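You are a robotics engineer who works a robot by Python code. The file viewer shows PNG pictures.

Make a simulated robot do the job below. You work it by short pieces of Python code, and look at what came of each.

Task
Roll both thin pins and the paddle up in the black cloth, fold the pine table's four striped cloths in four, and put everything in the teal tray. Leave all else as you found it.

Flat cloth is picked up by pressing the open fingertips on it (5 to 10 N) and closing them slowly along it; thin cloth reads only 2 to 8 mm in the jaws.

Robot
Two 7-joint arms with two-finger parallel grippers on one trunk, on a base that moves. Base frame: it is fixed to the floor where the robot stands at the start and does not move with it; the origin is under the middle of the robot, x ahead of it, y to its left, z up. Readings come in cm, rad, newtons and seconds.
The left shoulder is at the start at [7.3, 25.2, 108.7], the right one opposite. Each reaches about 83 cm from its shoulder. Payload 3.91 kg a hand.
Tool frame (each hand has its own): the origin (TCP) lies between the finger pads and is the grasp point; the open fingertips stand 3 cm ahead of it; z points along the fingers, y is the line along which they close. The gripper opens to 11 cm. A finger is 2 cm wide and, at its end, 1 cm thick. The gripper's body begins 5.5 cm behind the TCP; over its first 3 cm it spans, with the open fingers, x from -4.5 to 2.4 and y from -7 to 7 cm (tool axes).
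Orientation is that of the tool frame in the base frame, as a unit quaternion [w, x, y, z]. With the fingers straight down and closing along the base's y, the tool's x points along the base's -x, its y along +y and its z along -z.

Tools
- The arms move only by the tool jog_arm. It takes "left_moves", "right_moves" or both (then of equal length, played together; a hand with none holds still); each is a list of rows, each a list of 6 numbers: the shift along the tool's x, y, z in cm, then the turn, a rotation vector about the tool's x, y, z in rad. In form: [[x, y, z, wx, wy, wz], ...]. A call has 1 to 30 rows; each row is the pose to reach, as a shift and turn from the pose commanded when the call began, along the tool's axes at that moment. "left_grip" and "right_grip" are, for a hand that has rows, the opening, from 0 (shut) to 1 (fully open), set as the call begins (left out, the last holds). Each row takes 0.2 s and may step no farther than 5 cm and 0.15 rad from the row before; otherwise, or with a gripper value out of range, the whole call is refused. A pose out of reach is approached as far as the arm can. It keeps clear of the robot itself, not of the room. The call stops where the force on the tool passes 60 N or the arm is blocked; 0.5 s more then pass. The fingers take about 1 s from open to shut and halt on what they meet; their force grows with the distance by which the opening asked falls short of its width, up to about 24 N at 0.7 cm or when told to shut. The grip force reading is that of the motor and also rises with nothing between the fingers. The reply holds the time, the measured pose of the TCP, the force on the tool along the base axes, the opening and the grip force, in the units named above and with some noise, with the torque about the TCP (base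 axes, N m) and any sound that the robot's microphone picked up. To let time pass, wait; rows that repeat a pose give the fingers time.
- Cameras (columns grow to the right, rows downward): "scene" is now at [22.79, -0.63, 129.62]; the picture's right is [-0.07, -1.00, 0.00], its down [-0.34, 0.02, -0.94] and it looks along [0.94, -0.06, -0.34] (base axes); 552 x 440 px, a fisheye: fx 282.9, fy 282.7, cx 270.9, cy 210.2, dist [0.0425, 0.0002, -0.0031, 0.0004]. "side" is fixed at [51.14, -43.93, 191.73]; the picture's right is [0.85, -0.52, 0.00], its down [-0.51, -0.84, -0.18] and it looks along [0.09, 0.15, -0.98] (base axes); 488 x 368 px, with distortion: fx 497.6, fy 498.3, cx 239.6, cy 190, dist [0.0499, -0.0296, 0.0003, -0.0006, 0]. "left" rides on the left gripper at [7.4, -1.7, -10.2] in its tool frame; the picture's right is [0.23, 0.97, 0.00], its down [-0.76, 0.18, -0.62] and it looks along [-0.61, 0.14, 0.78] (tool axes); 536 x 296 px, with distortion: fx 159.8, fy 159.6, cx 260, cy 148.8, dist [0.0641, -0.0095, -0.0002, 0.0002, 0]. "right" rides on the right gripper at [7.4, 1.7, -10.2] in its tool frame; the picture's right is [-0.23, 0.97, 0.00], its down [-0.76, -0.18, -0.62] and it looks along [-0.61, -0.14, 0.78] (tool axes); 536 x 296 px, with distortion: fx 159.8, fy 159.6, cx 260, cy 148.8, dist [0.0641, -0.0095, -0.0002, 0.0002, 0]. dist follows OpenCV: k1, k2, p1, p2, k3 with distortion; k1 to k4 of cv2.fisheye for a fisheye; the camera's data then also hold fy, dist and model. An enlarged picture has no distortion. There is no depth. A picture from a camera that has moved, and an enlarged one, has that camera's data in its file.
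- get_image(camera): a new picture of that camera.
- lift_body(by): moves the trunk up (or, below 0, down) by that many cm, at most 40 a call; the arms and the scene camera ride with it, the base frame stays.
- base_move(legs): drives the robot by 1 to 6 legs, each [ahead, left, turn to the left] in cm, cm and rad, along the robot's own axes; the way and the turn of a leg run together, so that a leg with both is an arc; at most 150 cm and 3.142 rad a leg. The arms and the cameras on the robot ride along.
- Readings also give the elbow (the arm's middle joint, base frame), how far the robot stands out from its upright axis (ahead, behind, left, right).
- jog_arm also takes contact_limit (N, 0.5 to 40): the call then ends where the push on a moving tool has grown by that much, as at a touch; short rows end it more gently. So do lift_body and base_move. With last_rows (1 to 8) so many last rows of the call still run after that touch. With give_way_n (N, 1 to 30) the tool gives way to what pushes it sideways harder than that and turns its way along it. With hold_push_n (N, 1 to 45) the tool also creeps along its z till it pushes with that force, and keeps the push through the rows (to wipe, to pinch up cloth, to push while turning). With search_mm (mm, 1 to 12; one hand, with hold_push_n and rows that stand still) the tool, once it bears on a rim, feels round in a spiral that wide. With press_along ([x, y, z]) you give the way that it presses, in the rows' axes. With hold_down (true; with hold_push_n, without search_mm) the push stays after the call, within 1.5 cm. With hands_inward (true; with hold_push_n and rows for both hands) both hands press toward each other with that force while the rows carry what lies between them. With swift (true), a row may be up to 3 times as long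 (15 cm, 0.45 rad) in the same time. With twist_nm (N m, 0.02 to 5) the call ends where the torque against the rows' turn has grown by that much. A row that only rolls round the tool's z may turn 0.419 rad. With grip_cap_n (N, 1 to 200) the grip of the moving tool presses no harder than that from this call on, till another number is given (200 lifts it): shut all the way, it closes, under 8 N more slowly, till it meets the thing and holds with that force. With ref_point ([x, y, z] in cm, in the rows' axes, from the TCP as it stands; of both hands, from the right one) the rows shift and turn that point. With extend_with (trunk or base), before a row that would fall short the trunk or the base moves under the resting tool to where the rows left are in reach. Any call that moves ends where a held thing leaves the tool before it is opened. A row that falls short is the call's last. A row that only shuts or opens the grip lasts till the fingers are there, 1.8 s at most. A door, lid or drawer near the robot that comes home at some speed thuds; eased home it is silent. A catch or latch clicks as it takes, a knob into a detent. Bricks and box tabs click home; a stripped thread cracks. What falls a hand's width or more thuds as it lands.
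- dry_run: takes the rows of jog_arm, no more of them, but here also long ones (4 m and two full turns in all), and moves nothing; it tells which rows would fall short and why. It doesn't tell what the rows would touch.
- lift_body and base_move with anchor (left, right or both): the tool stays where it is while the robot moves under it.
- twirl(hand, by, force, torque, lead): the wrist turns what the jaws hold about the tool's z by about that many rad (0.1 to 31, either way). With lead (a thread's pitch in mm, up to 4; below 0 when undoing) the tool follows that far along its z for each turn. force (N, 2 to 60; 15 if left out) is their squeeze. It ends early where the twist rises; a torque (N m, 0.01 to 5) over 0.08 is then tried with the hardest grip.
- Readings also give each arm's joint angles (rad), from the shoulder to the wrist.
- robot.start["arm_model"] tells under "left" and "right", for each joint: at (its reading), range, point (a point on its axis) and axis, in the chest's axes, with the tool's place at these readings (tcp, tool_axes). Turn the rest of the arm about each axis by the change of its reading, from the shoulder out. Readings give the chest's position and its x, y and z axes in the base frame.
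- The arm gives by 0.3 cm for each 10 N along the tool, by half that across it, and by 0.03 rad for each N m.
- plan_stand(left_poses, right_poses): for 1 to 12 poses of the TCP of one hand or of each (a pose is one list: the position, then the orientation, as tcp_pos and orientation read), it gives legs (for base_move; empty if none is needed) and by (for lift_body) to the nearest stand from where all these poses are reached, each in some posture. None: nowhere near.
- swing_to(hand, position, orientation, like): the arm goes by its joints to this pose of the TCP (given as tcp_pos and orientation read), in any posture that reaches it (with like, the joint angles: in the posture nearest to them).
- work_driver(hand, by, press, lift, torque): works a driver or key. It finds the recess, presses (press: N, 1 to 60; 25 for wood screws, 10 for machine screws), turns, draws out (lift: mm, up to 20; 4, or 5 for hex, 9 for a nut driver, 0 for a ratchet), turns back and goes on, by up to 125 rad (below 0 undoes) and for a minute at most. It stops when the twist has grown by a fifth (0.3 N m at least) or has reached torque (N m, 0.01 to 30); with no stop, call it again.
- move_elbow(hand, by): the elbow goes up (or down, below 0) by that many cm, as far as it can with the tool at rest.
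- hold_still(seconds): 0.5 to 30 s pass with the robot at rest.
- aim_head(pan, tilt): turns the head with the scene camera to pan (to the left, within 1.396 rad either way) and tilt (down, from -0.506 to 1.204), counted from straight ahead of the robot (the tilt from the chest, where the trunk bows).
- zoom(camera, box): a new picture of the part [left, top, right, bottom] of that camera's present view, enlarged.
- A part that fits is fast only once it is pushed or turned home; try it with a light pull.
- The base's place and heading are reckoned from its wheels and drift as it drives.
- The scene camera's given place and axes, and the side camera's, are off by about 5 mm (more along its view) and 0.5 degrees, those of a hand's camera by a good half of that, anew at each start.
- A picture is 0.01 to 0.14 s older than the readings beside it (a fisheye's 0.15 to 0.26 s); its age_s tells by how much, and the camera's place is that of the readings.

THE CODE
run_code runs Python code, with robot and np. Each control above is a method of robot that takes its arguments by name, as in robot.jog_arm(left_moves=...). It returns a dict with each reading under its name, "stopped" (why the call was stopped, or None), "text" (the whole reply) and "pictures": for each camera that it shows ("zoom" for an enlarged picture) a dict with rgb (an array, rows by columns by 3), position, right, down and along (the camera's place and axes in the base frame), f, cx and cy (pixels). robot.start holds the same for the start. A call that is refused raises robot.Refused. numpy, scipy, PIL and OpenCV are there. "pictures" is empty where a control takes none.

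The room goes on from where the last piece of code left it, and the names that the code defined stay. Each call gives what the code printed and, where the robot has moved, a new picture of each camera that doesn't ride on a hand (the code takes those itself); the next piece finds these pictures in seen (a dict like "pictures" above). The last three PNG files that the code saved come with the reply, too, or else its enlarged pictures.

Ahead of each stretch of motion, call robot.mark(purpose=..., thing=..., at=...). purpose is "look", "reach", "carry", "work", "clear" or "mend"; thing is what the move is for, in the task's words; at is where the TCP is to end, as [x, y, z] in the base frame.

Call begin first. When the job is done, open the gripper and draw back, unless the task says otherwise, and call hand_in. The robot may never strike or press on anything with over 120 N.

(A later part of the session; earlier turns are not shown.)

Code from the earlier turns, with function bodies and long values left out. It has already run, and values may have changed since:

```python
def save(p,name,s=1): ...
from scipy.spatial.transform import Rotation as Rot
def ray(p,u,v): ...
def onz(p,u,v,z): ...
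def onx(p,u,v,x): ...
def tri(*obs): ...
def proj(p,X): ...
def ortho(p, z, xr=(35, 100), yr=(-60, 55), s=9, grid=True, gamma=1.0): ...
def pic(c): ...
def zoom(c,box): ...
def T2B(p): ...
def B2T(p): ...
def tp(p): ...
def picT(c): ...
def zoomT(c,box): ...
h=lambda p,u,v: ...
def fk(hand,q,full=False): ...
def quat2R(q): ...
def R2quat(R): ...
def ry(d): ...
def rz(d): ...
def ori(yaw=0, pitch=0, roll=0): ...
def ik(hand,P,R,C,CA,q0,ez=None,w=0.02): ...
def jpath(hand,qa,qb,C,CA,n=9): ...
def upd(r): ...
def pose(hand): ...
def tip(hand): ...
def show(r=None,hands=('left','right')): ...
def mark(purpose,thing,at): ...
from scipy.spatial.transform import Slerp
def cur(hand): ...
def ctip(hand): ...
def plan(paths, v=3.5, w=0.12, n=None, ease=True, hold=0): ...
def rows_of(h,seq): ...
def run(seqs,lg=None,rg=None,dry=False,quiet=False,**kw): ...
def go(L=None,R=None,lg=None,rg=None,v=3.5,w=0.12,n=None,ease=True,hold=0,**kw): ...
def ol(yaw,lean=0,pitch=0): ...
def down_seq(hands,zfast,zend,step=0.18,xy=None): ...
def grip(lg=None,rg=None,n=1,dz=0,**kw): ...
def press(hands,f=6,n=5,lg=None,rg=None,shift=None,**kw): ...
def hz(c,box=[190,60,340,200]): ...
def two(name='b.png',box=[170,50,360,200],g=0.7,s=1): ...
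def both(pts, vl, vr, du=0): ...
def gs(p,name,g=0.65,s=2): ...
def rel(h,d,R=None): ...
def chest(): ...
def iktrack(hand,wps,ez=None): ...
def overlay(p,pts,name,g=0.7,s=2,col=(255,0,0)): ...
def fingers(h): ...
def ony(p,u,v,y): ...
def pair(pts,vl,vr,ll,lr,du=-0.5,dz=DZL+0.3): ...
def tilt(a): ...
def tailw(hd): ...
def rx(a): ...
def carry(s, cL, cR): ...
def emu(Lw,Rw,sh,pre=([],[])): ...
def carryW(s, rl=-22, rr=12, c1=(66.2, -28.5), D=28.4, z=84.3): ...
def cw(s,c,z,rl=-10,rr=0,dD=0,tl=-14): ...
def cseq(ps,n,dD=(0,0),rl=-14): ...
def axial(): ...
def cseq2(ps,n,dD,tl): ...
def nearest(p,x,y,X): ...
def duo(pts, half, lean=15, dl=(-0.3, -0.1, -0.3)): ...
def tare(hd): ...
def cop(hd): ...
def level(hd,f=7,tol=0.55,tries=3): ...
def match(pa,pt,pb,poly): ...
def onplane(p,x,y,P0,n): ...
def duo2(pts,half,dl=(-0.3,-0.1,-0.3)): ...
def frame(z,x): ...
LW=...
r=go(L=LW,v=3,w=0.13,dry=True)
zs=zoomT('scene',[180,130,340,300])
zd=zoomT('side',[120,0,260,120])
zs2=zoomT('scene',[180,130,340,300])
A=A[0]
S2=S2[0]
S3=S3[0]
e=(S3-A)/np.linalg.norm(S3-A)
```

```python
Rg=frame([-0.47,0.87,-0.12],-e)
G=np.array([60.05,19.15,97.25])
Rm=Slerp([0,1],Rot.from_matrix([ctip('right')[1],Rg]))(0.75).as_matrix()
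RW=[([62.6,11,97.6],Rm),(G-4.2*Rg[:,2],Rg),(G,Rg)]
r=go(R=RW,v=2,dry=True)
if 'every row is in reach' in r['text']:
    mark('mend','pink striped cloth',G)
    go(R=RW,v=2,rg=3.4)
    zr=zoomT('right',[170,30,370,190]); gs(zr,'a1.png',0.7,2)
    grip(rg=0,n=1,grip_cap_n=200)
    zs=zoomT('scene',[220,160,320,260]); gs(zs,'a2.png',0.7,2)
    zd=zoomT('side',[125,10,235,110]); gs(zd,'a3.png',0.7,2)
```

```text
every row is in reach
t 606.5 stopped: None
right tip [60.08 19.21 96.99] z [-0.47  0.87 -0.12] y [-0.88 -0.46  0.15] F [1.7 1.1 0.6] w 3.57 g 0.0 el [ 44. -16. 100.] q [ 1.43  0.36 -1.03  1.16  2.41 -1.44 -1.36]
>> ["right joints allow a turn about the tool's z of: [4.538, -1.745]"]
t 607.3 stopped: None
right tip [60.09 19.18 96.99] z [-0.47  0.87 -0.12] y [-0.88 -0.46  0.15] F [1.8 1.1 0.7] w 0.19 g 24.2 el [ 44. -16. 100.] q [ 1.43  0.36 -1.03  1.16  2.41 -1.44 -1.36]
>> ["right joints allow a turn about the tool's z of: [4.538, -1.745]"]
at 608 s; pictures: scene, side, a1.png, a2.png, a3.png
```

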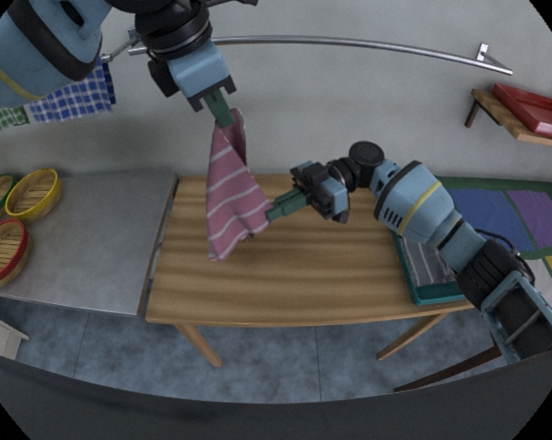

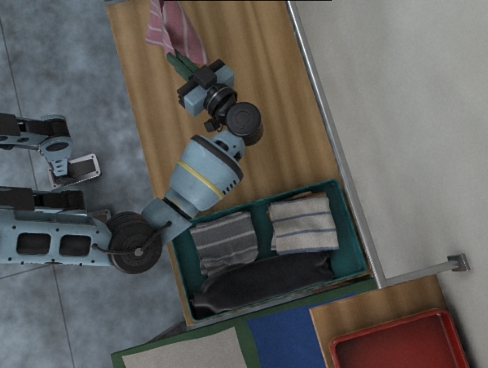

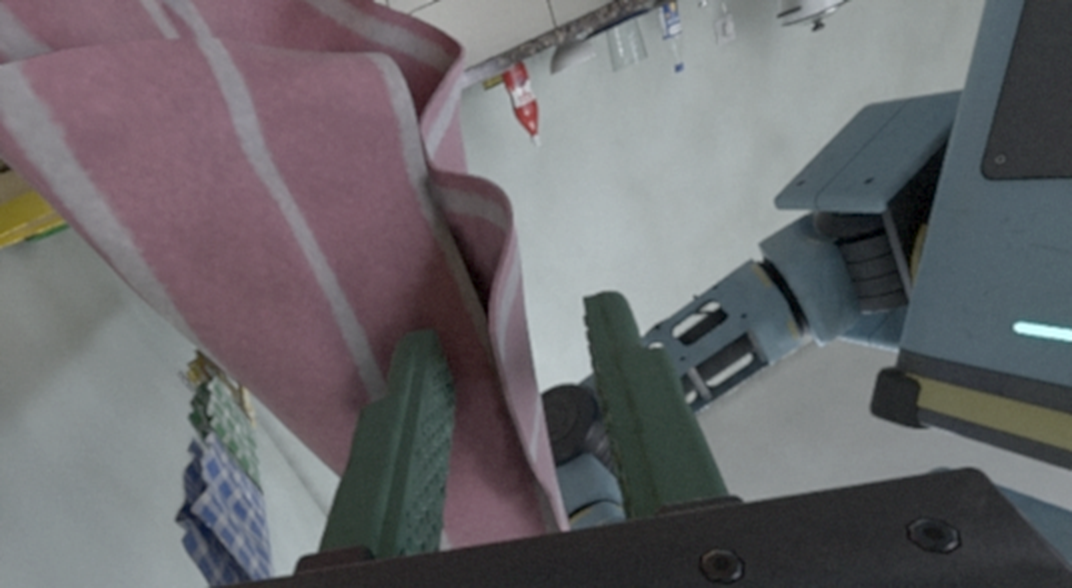

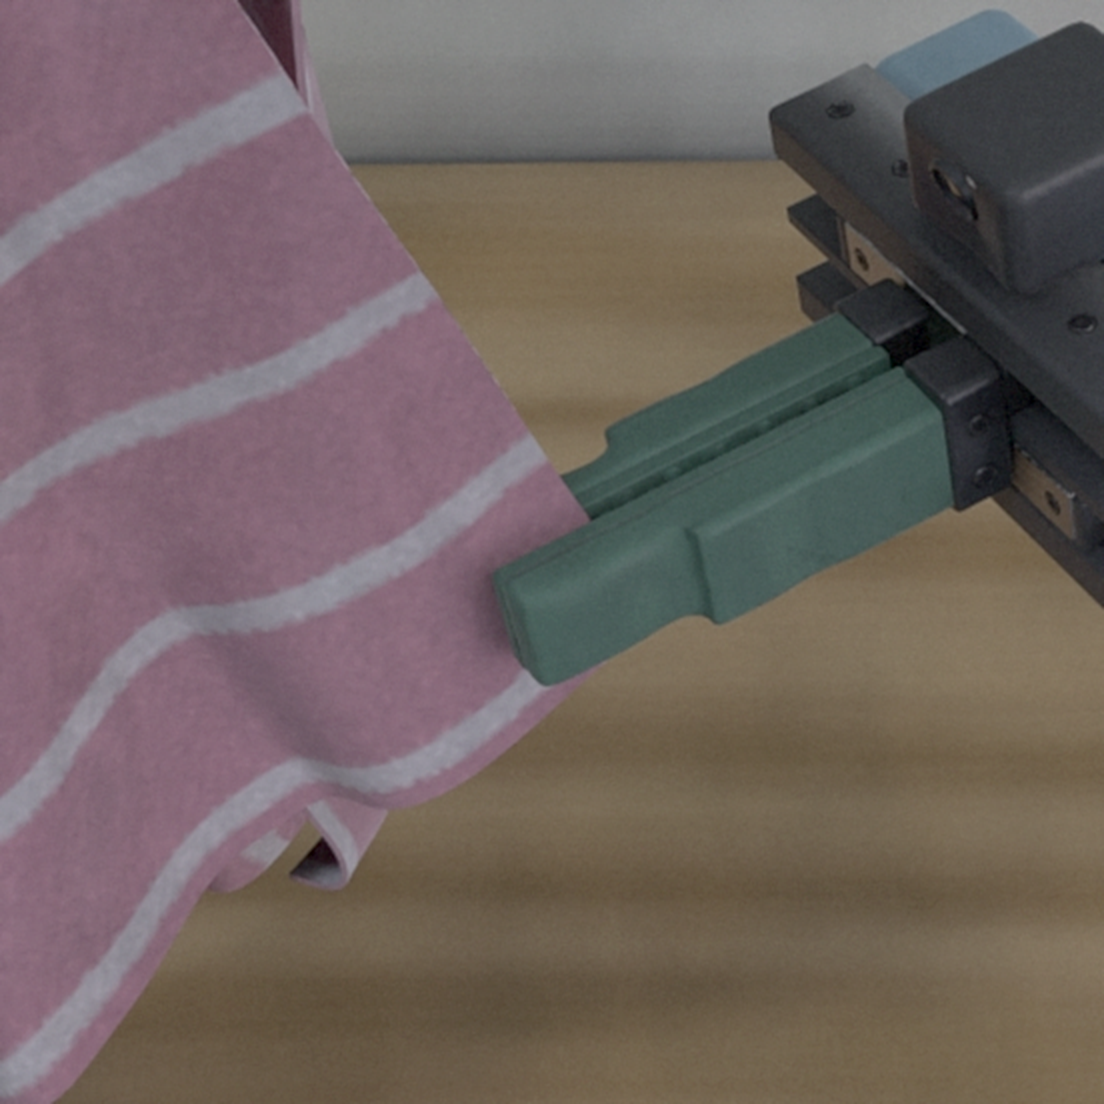

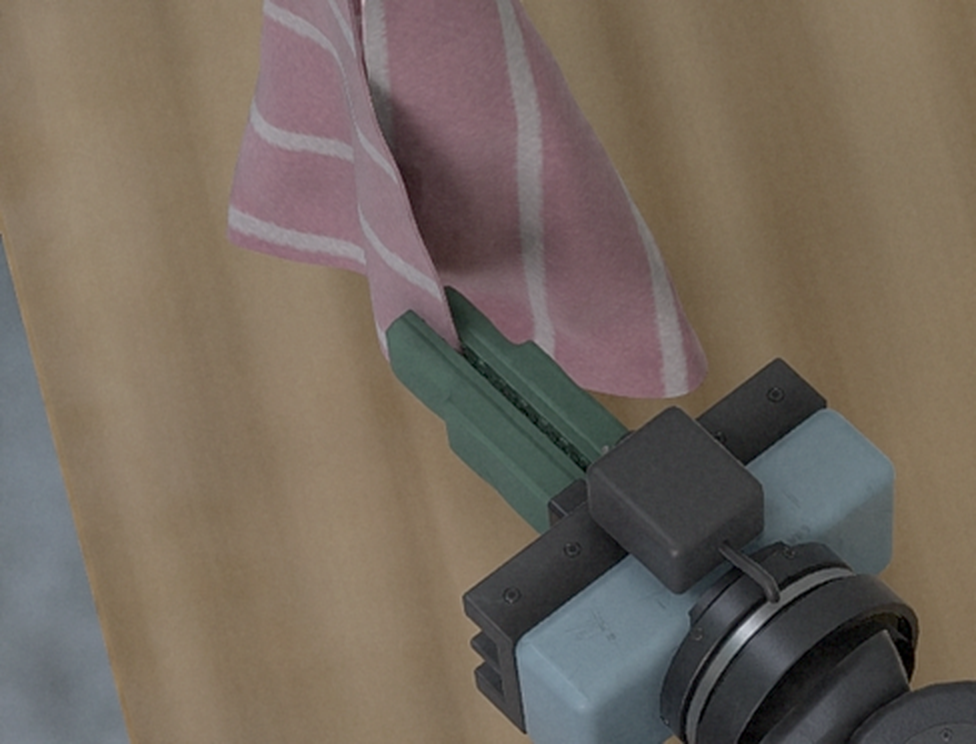

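```python
LW=[([61,24,113.3],rx(-13)@ol(-202,0,18)),([58.5,23,112],rx(-13)@ol(-148,0,18)),([54.5,21.4,109.2],ol(-90,13,18))]
RW=[([59,14.5,99.2],rz(19)@ol(90,64,3)),([57,8,103.8],rz(9)@ol(90,38,11)),([54.8,2.3,109.5],ol(90,11,18))]
sq=plan({'left':LW,'right':RW},2.4,0.135)
print([round(float(np.linalg.norm(a[0]+3*a[1][:,2]-b[0]-3*b[1][:,2])),1) for a,b in zip(sq['left'],sq['right'])])
r=run(sq,dry=True)
if 'every row is in reach' in r['text']:
    mark('mend','pink striped cloth',RW[-1][0])
    run(sq)
    zs=zoomT('scene',[190,150,400,330]); gs(zs,'a1.png',0.7,2)
    two('a3.png')
```

```text
[17.2, 17.2, 17.2, 17.2, 17.2, 17.1, 17.1, 17.1, 17.1, 17.0, 17.0, 17.0, 17.1, 17.2, 17.3, 17.4, 17.6, 17.9, 18.2, 18.5, 18.9, 19.1]
every row is in reach
t 612.5 stopped: None
left tip [ 54.41  21.36 109.18] z [ 0.31 -0.22 -0.93] y [ 0.95 -0.01  0.32] F [ 0.1 -0.5  0.4] w 0.19 g 23.9 el [ 46.  57. 124.] q [ 2.26  0.49 -1.41  2.05  1.59 -1.49 -0.01]
right tip [ 54.9    2.28 109.3 ] z [ 0.3   0.19 -0.93] y [-0.95 -0.   -0.31] F [ 0.9  0.6 -1. ] w 0.19 g 23.9 el [ 40. -30. 120.] q [ 2.13  0.85 -1.24  2.17  1.63 -1.61 -0.26]
>> ["left joints allow a turn about the tool's z of: [2.967, -2.967]", "right joints allow a turn about the tool's z of: [3.142, -2.618]"]
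at 614 s; pictures: scene, side, a1.png, a3.png
```

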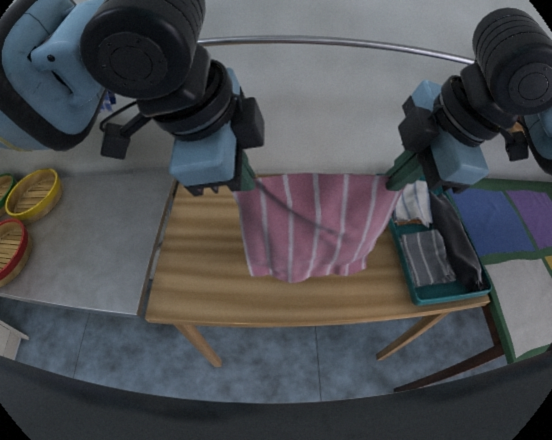

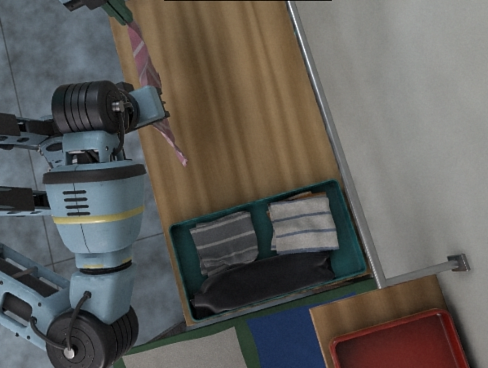

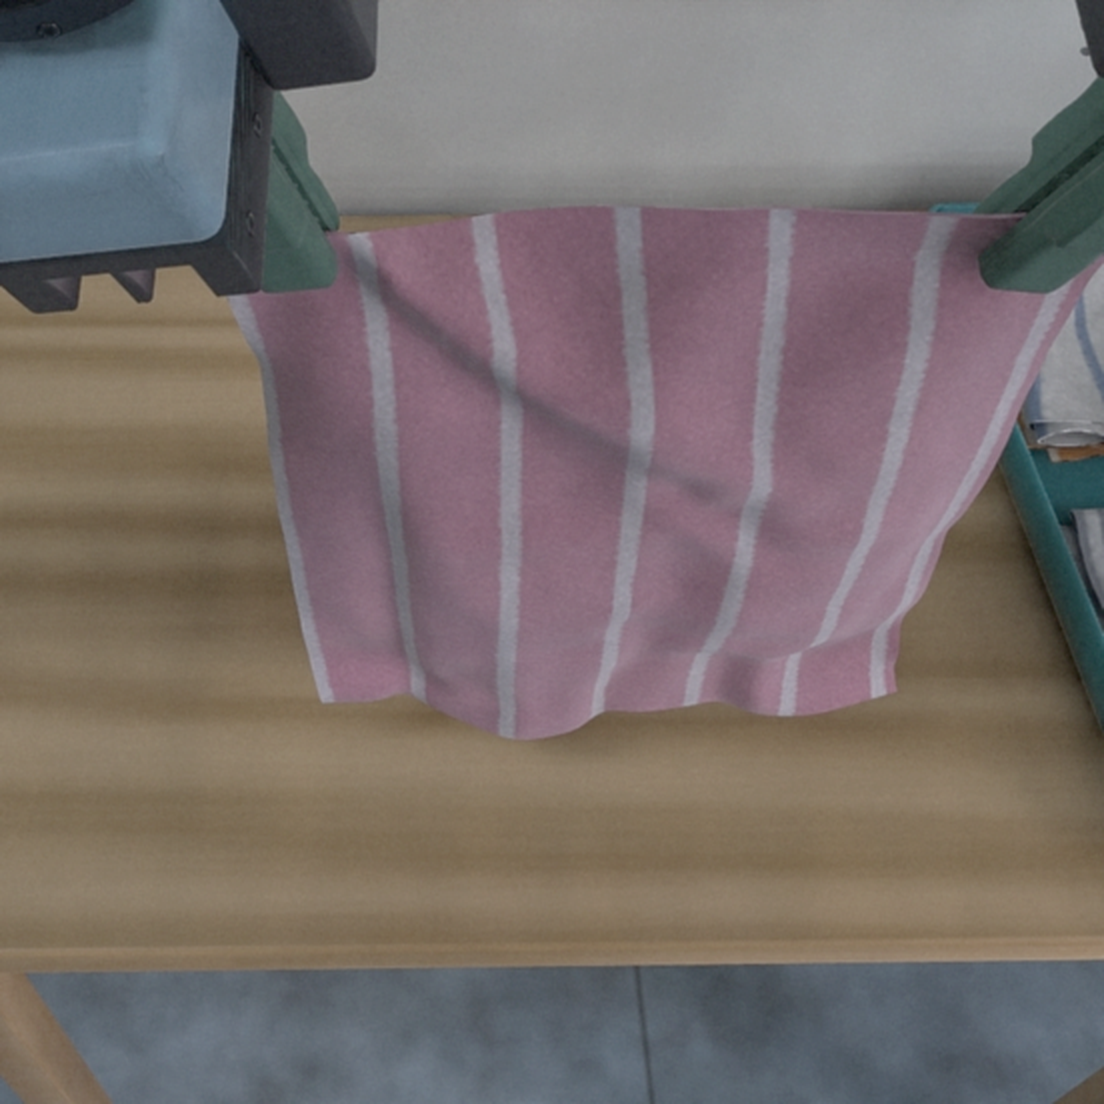

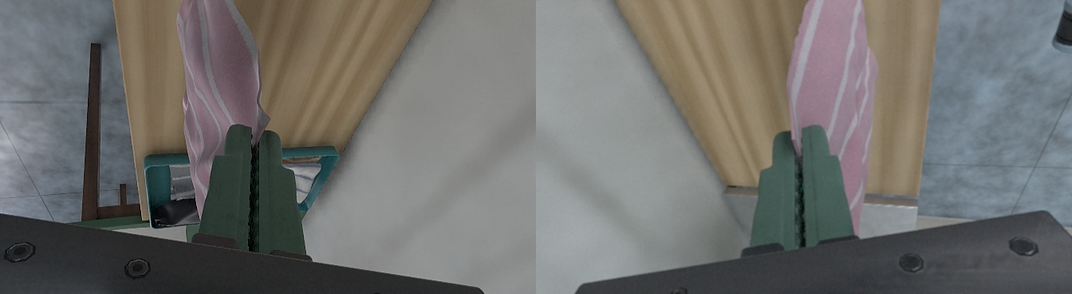

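```python
def duo2(pts,half,dl=(-0.3,-0.1,-0.3)):
    return dict(L=[([u+dl[0],vc+half+dl[1],z+dl[2]],ol(-90,14,p)) for u,vc,z,p in pts],R=[([u,vc-half,z],ol(90,12,p)) for u,vc,z,p in pts])
D=duo2([(53.2,11.8,106.0,18),(57.5,11.6,104.1,16),(63.5,11.5,99.3,14),(73.6,11.5,88.8,12)],9.85,dl=(-0.3,-0.1,-0.5))
mark('work','pink striped cloth',D['R'][-1][0])
go(**D,v=2.1,w=0.12)
zs=zoomT('scene',[210,170,400,320]); gs(zs,'a1.png',0.7,2)
pd=picT('side')
save(np.hstack([ortho(zs,78.3,(46,80),(-8,30),16,gamma=0.7),ortho(pd,78.3,(46,80),(-8,30),16,gamma=0.7)]),'a2.png')
```

```text
t 617.6 stopped: None
left tip [73.24 21.19 88.43] z [ 0.21 -0.24 -0.95] y [ 0.98 -0.    0.22] F [-0.2 -0.5  0.4] w 0.19 g 24.1 el [ 49.  50. 112.] q [ 1.89  0.28 -1.6   1.25  1.45 -1.16 -0.62]
right tip [73.62  1.68 88.5 ] z [ 0.2   0.21 -0.96] y [-0.98 -0.   -0.21] F [ 1.   0.6 -0.8] w 0.19 g 23.6 el [ 45. -23. 110.] q [ 1.8   0.58 -1.44  1.38  1.4  -1.26 -0.81]
>> ["left joints allow a turn about the tool's z of: [2.269, -3.665]", "right joints allow a turn about the tool's z of: [3.84, -2.094]"]
at 618 s; pictures: scene, side, a1.png, a2.png
```

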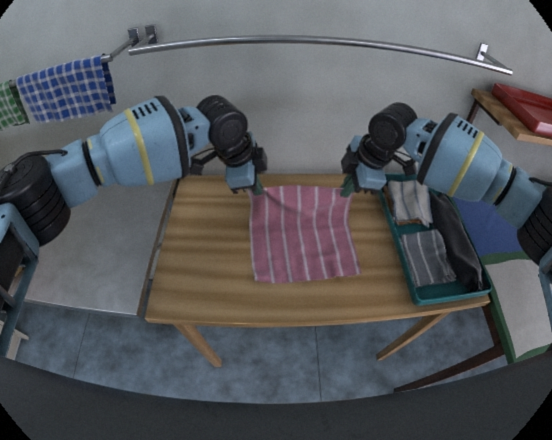

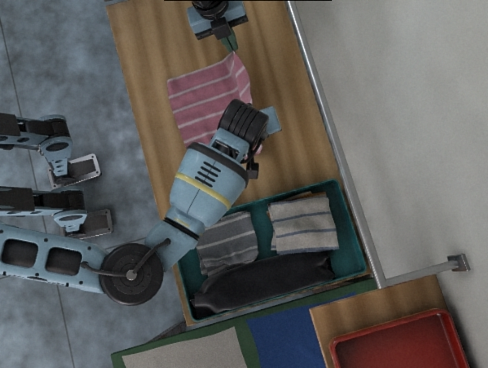

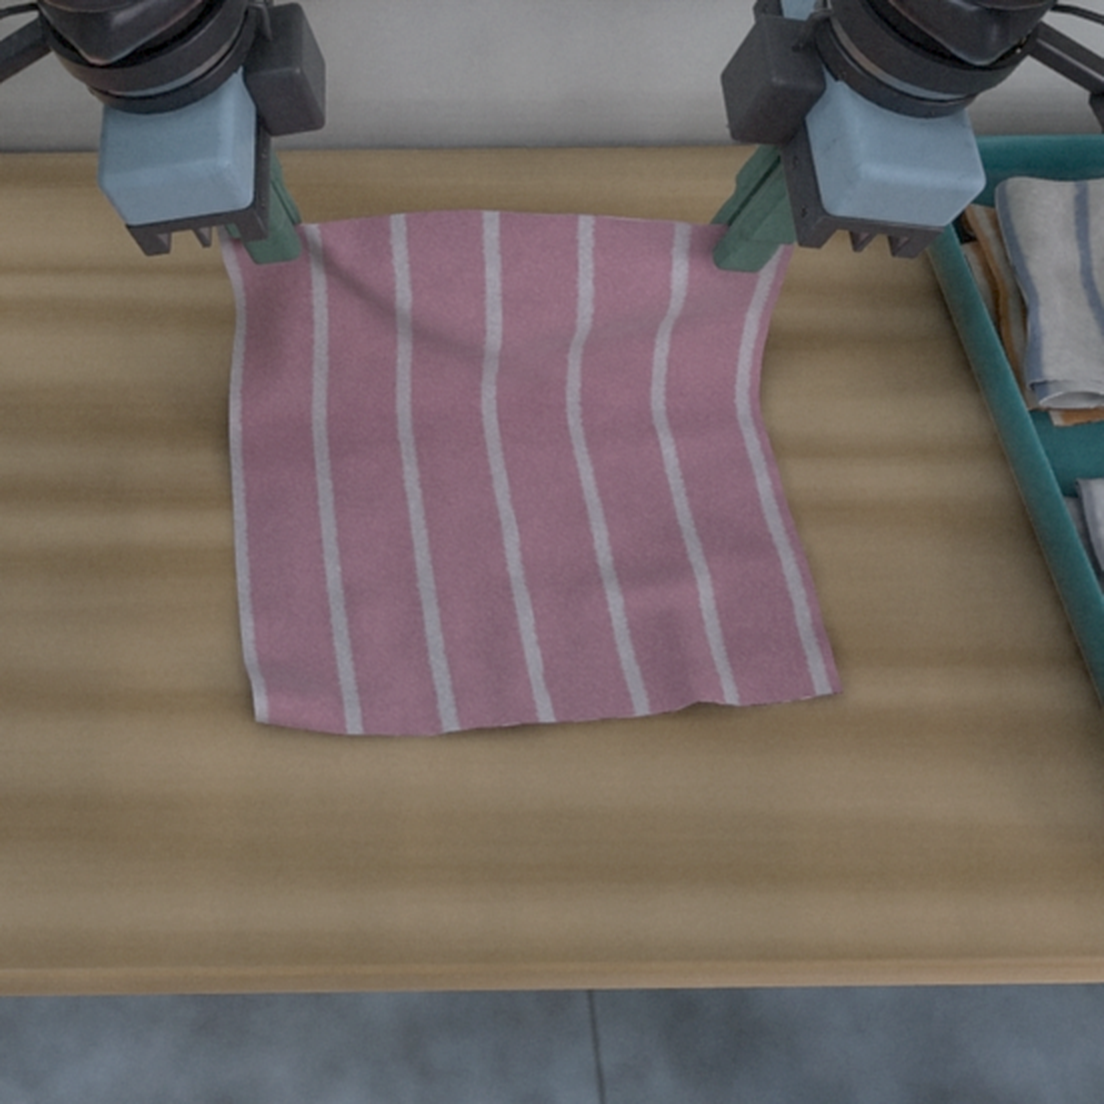

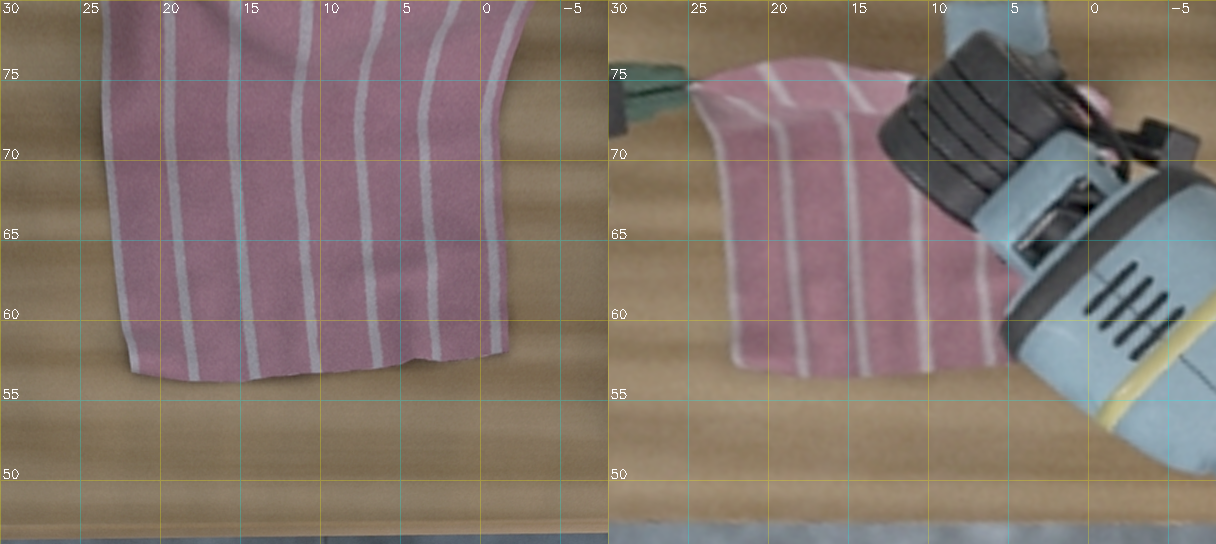

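```python
LW=[([67.3,20.9,87.3],rz(2)@ol(-90,14,24)),([61.8,20.5,84.4],rz(3)@ol(-90,14,40)),([58.8,20.25,81.3],rz(4)@ol(-90,14,52)),([58.0,20.2,79.75],rz(4)@ol(-90,14,55))]
RW=[([68.3,1.3,87.8],rz(2)@ol(90,12,24)),([63.2,0.9,84.8],rz(3)@ol(90,12,40)),([60.4,0.7,81.8],rz(4)@ol(90,12,52)),([59.7,0.65,80.3],rz(4)@ol(90,12,54))]
for nm,(p,R) in (('L',LW[-1]),('R',RW[-1])):
    cs=np.array([np.array(p)+R@[x,y,-8.5] for x in(-4.5,2.4) for y in(-7,7)]);print(nm,cs[cs[:,2].argmin()].round(1))
```

```text
L [47.4 23.9 78.4]
R [49.6 -4.2 79.2]
at 618 s; pictures: none, as the robot has not moved
```

```python
LW=[([67.3,20.9,87.3],rz(2)@ol(-90,14,23)),([61.8,20.5,84.4],rz(3)@ol(-90,14,37)),([58.8,20.25,81.3],rz(4)@ol(-90,14,48)),([57.9,20.2,79.75],rz(4)@ol(-90,14,51))]
RW=[([68.3,1.3,87.8],rz(2)@ol(90,12,23)),([63.2,0.9,84.8],rz(3)@ol(90,12,37)),([60.4,0.7,81.8],rz(4)@ol(90,12,48)),([59.6,0.65,80.3],rz(4)@ol(90,12,51))]
mark('work','pink striped cloth',RW[-1][0])
go(L=LW,R=RW,v=2.2,w=0.12)
zs=zoomT('scene',[210,190,400,320]); gs(zs,'a1.png',0.7,2)
zd=zoomT('side',[120,40,270,200]); 
save(np.hstack([ortho(zs,78.6,(46,80),(-8,30),16,gamma=0.7),ortho(zd,78.6,(46,80),(-8,30),16,gamma=0.7)]),'a2.png')
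two('a3.png')
```

```text
t 620.3 stopped: None
left tip [57.88 20.19 79.73] z [ 0.77 -0.19 -0.61] y [0.63 0.04 0.78] F [ 0.  -0.9  0.7] w 0.19 g 23.8 el [ 46.  53. 103.] q [ 1.62  0.38 -1.96  2.05  0.07 -1.41  0.41]
right tip [59.58  0.61 80.08] z [ 0.74  0.26 -0.62] y [-0.63 -0.04 -0.77] F [ 1.2  0.4 -0.9] w 0.19 g 23.7 el [ 32. -33. 102.] q [ 1.29  0.98 -1.55  2.19  0.02 -0.94 -0.07]
>> ["left joints allow a turn about the tool's z of: [4.189, -4.014]", "right joints allow a turn about the tool's z of: [4.712, -3.665]"]
at 620 s; pictures: scene, side, a1.png, a2.png, a3.png
```

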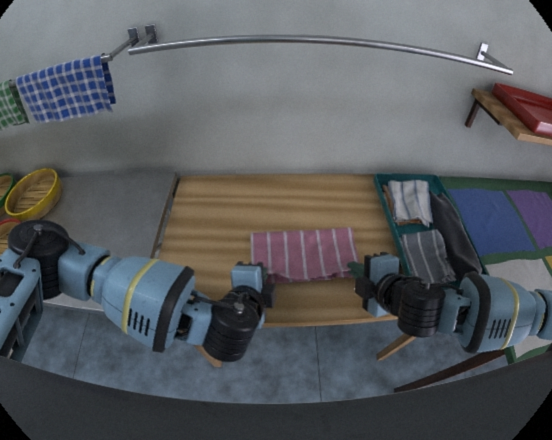

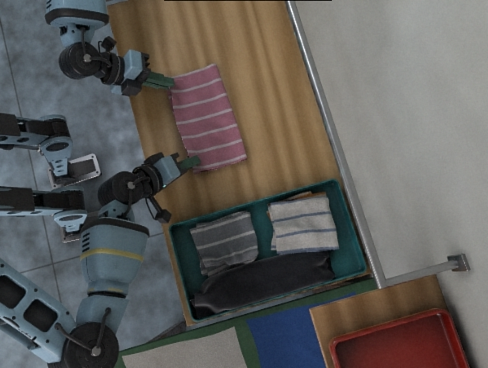

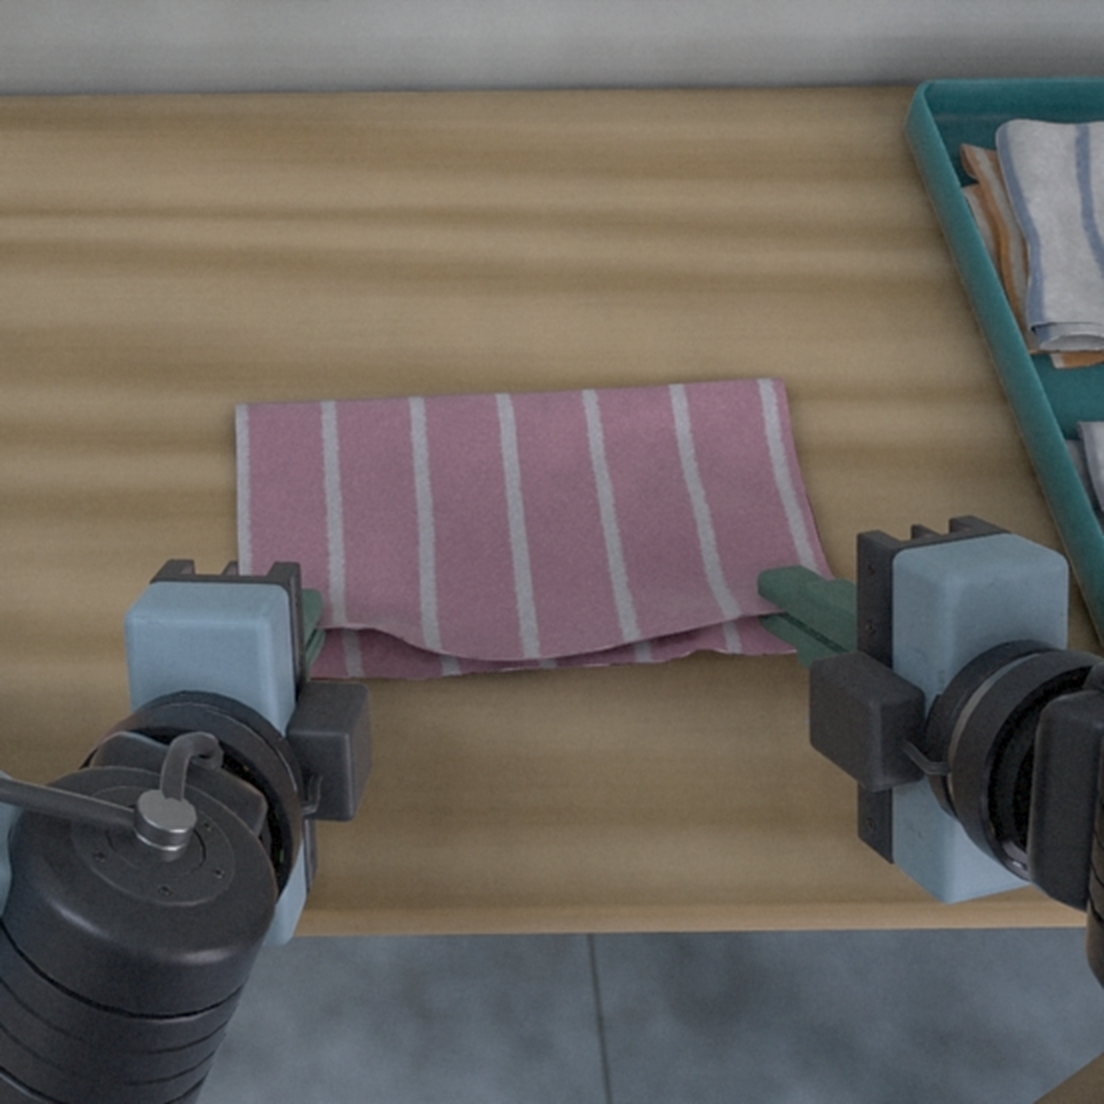

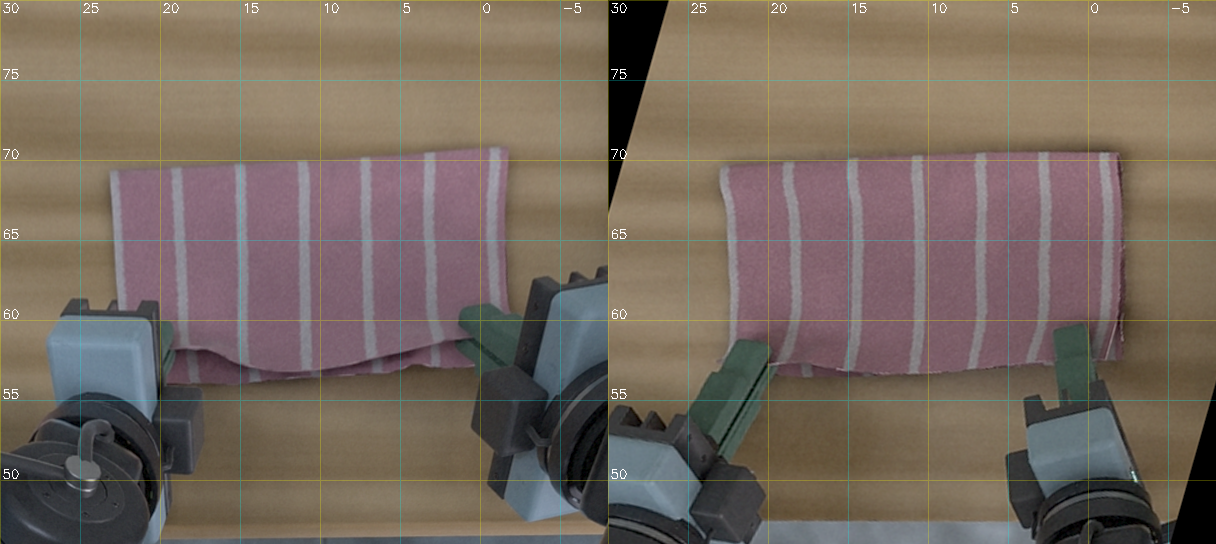

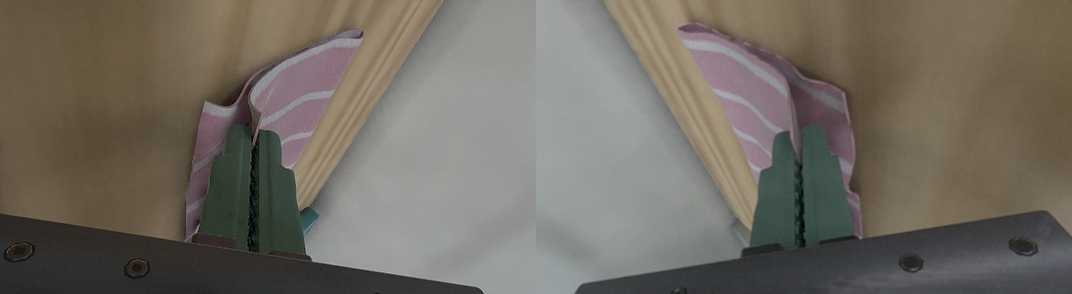

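```python
mark('clear','pink striped cloth',[55.8,0.5,81])
grip(lg=1.3,rg=1.3,dz=0.3)
go(L=[rel('left',[-4.8,0.1,0.9])],R=[rel('right',[-3.8,-0.2,0.9])],v=2,ease=False)
mark('reach','pink striped cloth',[63.5,10.5,82.3])
go(R=[([56.6,2.8,85.5],ol(69,11,40)),([61,8.7,86],ol(21,7,12)),([63.5,10.5,82.3],ol(2,5))],L=[rel('left',[-0.7,2,1.5]),rel('left',[-1.5,5.5,3]),rel('left',[-1.7,6,3.3])],v=3,w=0.135,rg=8.2)
pr=picT('right'); gs(pr,'a1.png',0.7,2)
zs=zoomT('scene',[210,190,400,320]); 
save(np.hstack([ortho(zs,78.6,(46,80),(-8,30),16,gamma=0.7),ortho(pr,78.6,(46,80),(-8,30),16,gamma=0.7)]),'a2.png')
```

```text
t 620.9 stopped: None
left tip [57.9  20.19 80.07] z [ 0.77 -0.19 -0.6 ] y [0.62 0.04 0.78] F [ 0.1 -1.   0.8] w 1.3 g 0.1 el [ 46.  53. 103.] q [ 1.63  0.38 -1.96  2.05  0.06 -1.42  0.41]
right tip [59.57  0.66 80.34] z [ 0.74  0.26 -0.62] y [-0.63 -0.04 -0.77] F [ 1.5  0.2 -1. ] w 1.3 g 0.0 el [ 33. -33. 102.] q [ 1.3   0.98 -1.54  2.19  0.02 -0.95 -0.07]
>> ["left joints allow a turn about the tool's z of: [4.189, -4.014]", "right joints allow a turn about the tool's z of: [4.712, -3.665]"]
t 621.9 stopped: None
left tip [53.1  20.26 80.92] z [ 0.77 -0.19 -0.6 ] y [0.62 0.04 0.78] F [ 0.3 -1.   0.8] w 1.3 g 0.0 el [ 45.  53. 102.] q [ 1.59  0.36 -1.99  2.18  0.02 -1.57  0.44]
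right tip [55.72  0.37 81.3 ] z [ 0.74  0.26 -0.62] y [-0.63 -0.05 -0.77] F [ 1.2  0.1 -1.2] w 1.3 g 0.0 el [ 31. -34. 103.] q [ 1.24  1.04 -1.55  2.32 -0.04 -1.02 -0.05]
>> ["left joints allow a turn about the tool's z of: [4.189, -4.014]", "right joints allow a turn about the tool's z of: [4.712, -3.665]"]
t 625.6 stopped: None
left tip [51.4  26.28 84.21] z [ 0.77 -0.19 -0.6 ] y [0.62 0.04 0.78] F [ 0.1 -1.   0.8] w 1.3 g 0.1 el [ 44.  59. 105.] q [ 1.66  0.56 -2.02  2.4  -0.01 -1.59  0.43]
right tip [63.42 10.49 82.01] z [ 0.08  0.   -1.  ] y [-0.04  1.   -0.  ] F [ 0.7  0.3 -0.9] w 8.16 g 0.0 el [ 44. -14.  98.] q [ 1.36  0.29 -1.04  1.55  0.87 -1.78  0.96]
>> ["left joints allow a turn about the tool's z of: [4.189, -4.189]", "right joints allow a turn about the tool's z of: [2.269, -4.189]"]
at 626 s; pictures: scene, side, a1.png, a2.png
```

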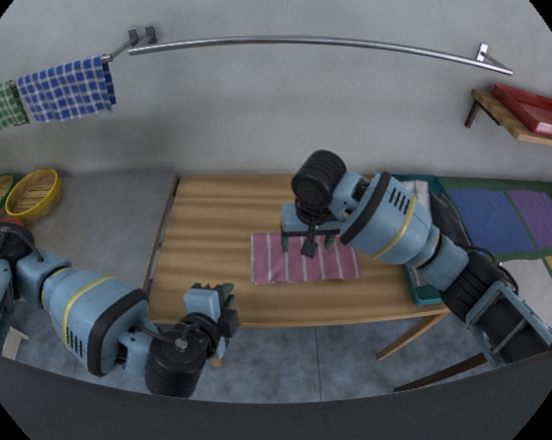

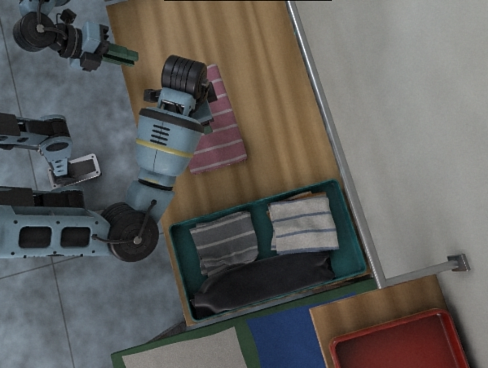

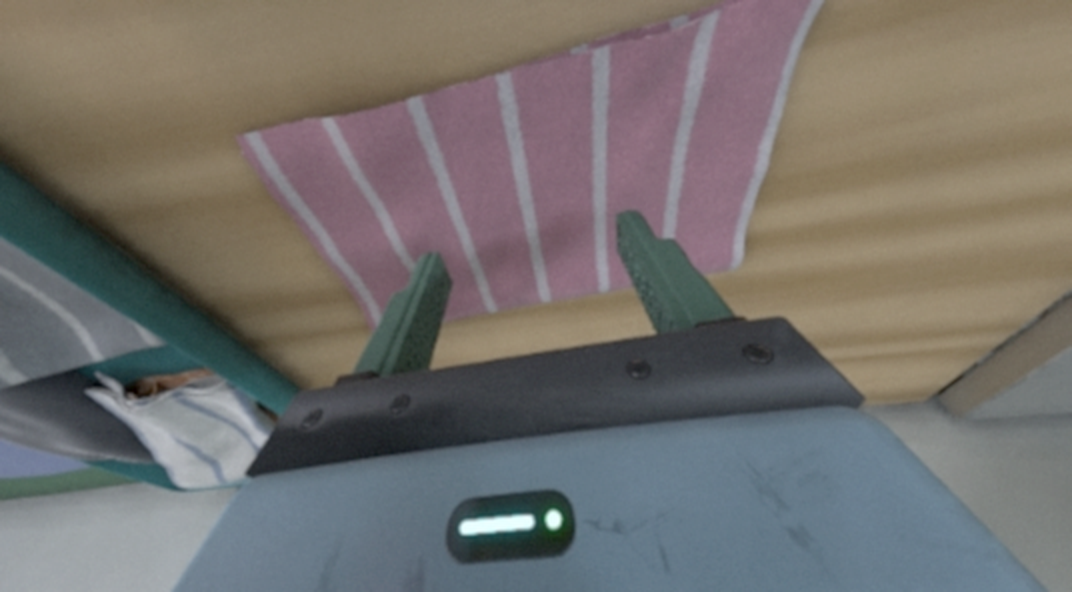

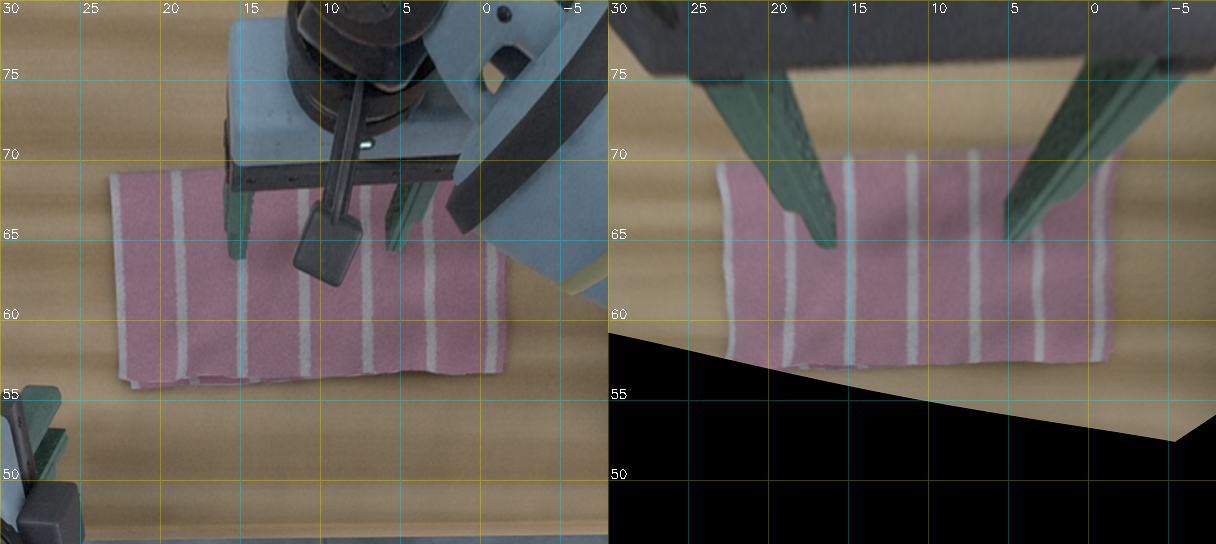

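```python
mark('reach','pink striped cloth',[63.6,10.6,78.5])
go(R=[([63.65,10.6,79.4],ol(2,5))],v=1.6)
tare('right')
press(['right'],7,5)
ok=level('right')
if ok:
    mark('work','pink striped cloth',[63.6,10.6,78.5])
    press(['right'],7,10,rg=0,grip_cap_n=7)
zr=zoomT('right',[195,25,325,185]); gs(zr,'a1.png',0.6,2)
zs=zoomT('scene',[270,230,345,305]); gs(zs,'a2.png',0.6,2)
zl=zoomT('left',[235,110,335,190]); gs(zl,'a3.png',0.6,2)
```

```text
t 626.7 stopped: None
right tip [63.6  10.55 79.09] z [ 0.08  0.   -1.  ] y [-0.04  1.   -0.  ] F [ 0.9  0.4 -0.8] w 8.16 g 0.0 el [ 43. -14.  97.] q [ 1.33  0.28 -1.06  1.5   0.83 -1.72  0.93]
>> ["right joints allow a turn about the tool's z of: [2.793, -4.189]"]
t 628.0 stopped: None
right tip [63.62 10.53 78.43] z [ 0.08  0.   -1.  ] y [-0.04  1.   -0.  ] F [-0.2 -0.8  7.9] w 8.16 g 0.0 el [ 43. -13.  97.] q [ 1.32  0.28 -1.06  1.49  0.82 -1.71  0.93]
>> ["right joints allow a turn about the tool's z of: [2.793, -4.189]"]
cop 0.09 [-1.1 -1.1  8.7]
t 635.0 stopped: None
right tip [63.64 10.74 78.41] z [ 0.08  0.01 -1.  ] y [-0.04  1.    0.  ] F [0.1 1.4 7. ] w 1.15 g 5.8 el [ 43. -13.  97.] q [ 1.32  0.28 -1.05  1.49  0.82 -1.71  0.92]
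>> ["right joints allow a turn about the tool's z of: [2.793, -4.189]"]
at 635 s; pictures: scene, side, a1.png, a2.png, a3.png
```

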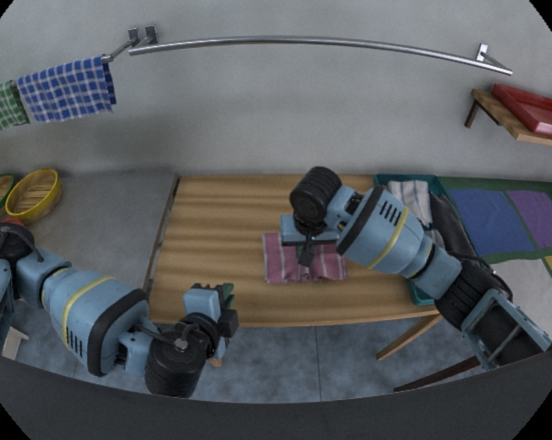

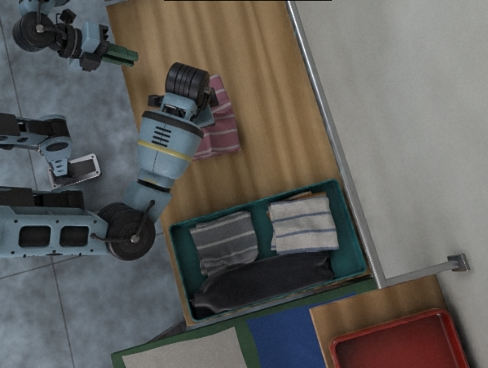

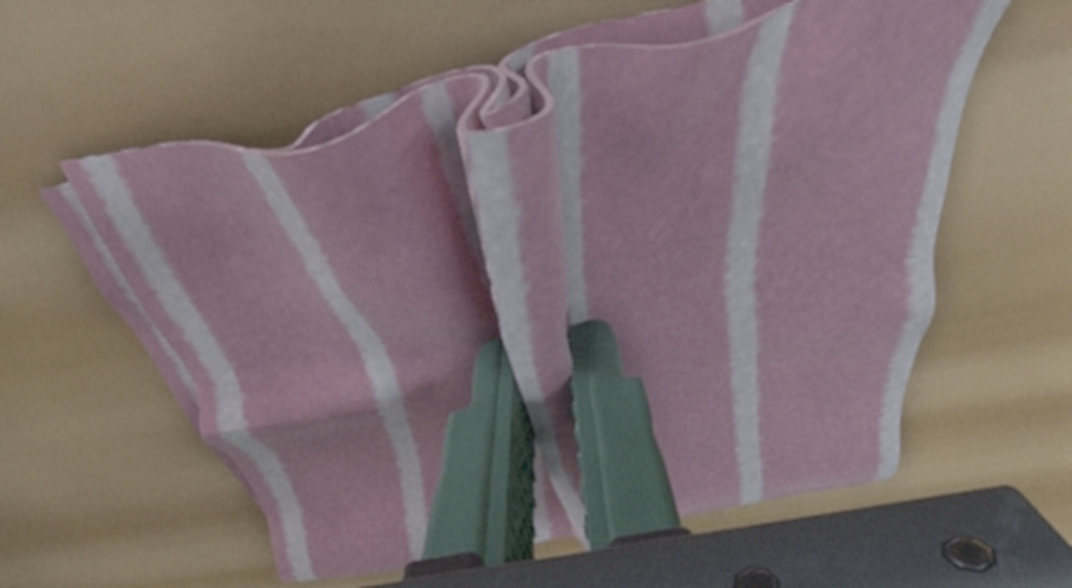

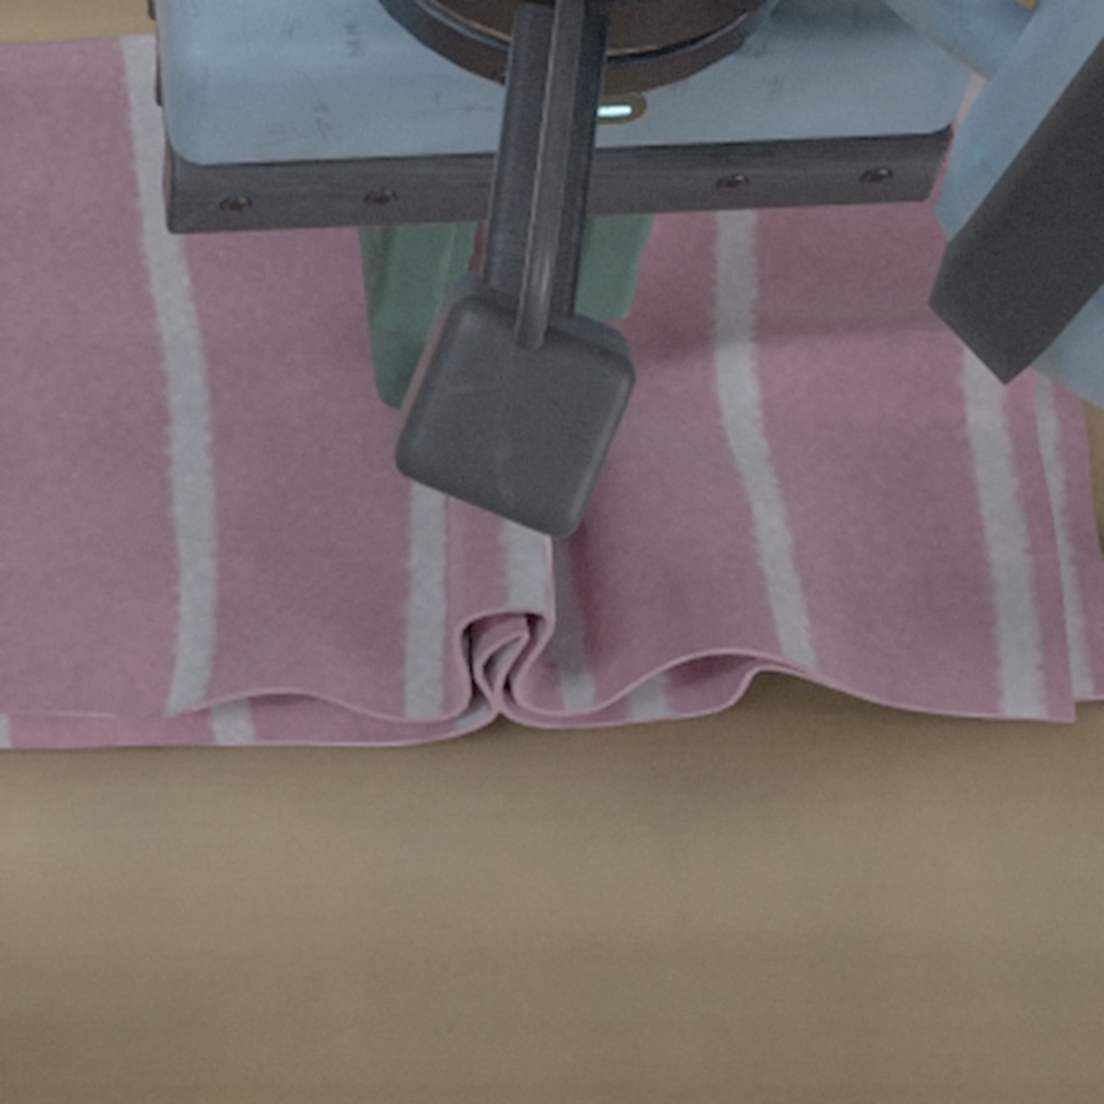

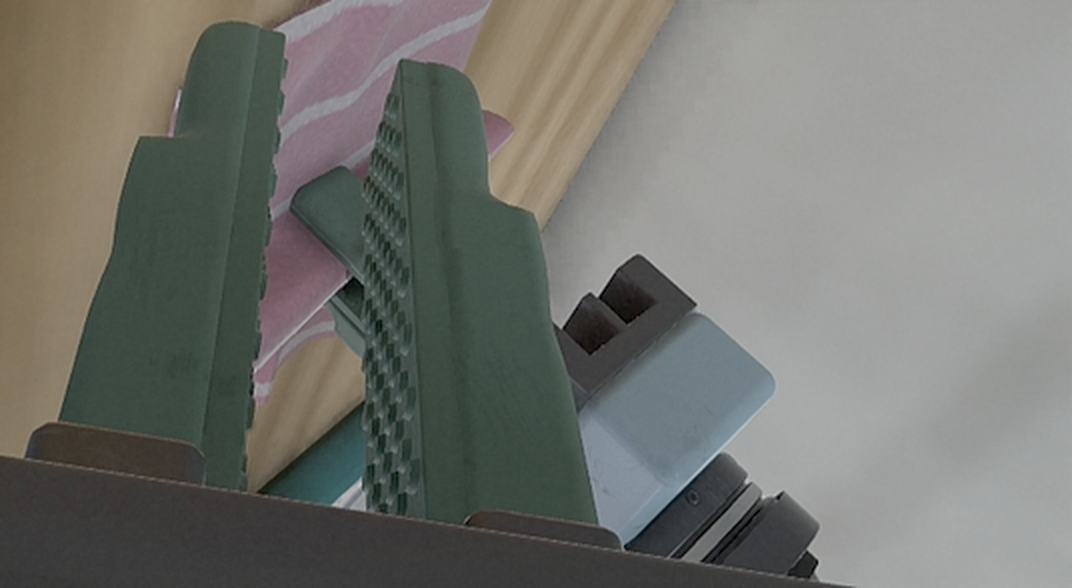

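```python
press(['right'],5,3,rg=0,grip_cap_n=200)
mark('carry','pink striped cloth',[63.7,10.7,82.5])
go(R=[rel('right',[0,0,4.3])],v=1.0)
zr=zoomT('right',[170,10,350,185]); gs(zr,'a1.png',0.6,2)
zs=zoomT('scene',[260,215,355,310]); gs(zs,'a2.png',0.6,2)
gs(picT('left'),'a3.png',0.6,2)
```

```text
t 635.8 stopped: None
right tip [63.65 10.72 78.44] z [ 0.08  0.01 -1.  ] y [-0.04  1.    0.  ] F [0.6 1.8 4.8] w 0.99 g 24.2 el [ 43. -13.  96.] q [ 1.32  0.28 -1.06  1.49  0.82 -1.71  0.92]
>> ["right joints allow a turn about the tool's z of: [2.793, -4.189]"]
t 637.5 stopped: None
right tip [63.61 10.63 82.47] z [ 0.08  0.   -1.  ] y [-0.04  1.   -0.  ] F [ 1.1  0.4 -0.8] w 0.94 g 22.9 el [ 44. -13.  98.] q [ 1.36  0.28 -1.02  1.55  0.86 -1.8   0.95]
>> ["right joints allow a turn about the tool's z of: [2.269, -4.189]"]
at 638 s; pictures: scene, side, a1.png, a2.png, a3.png
```

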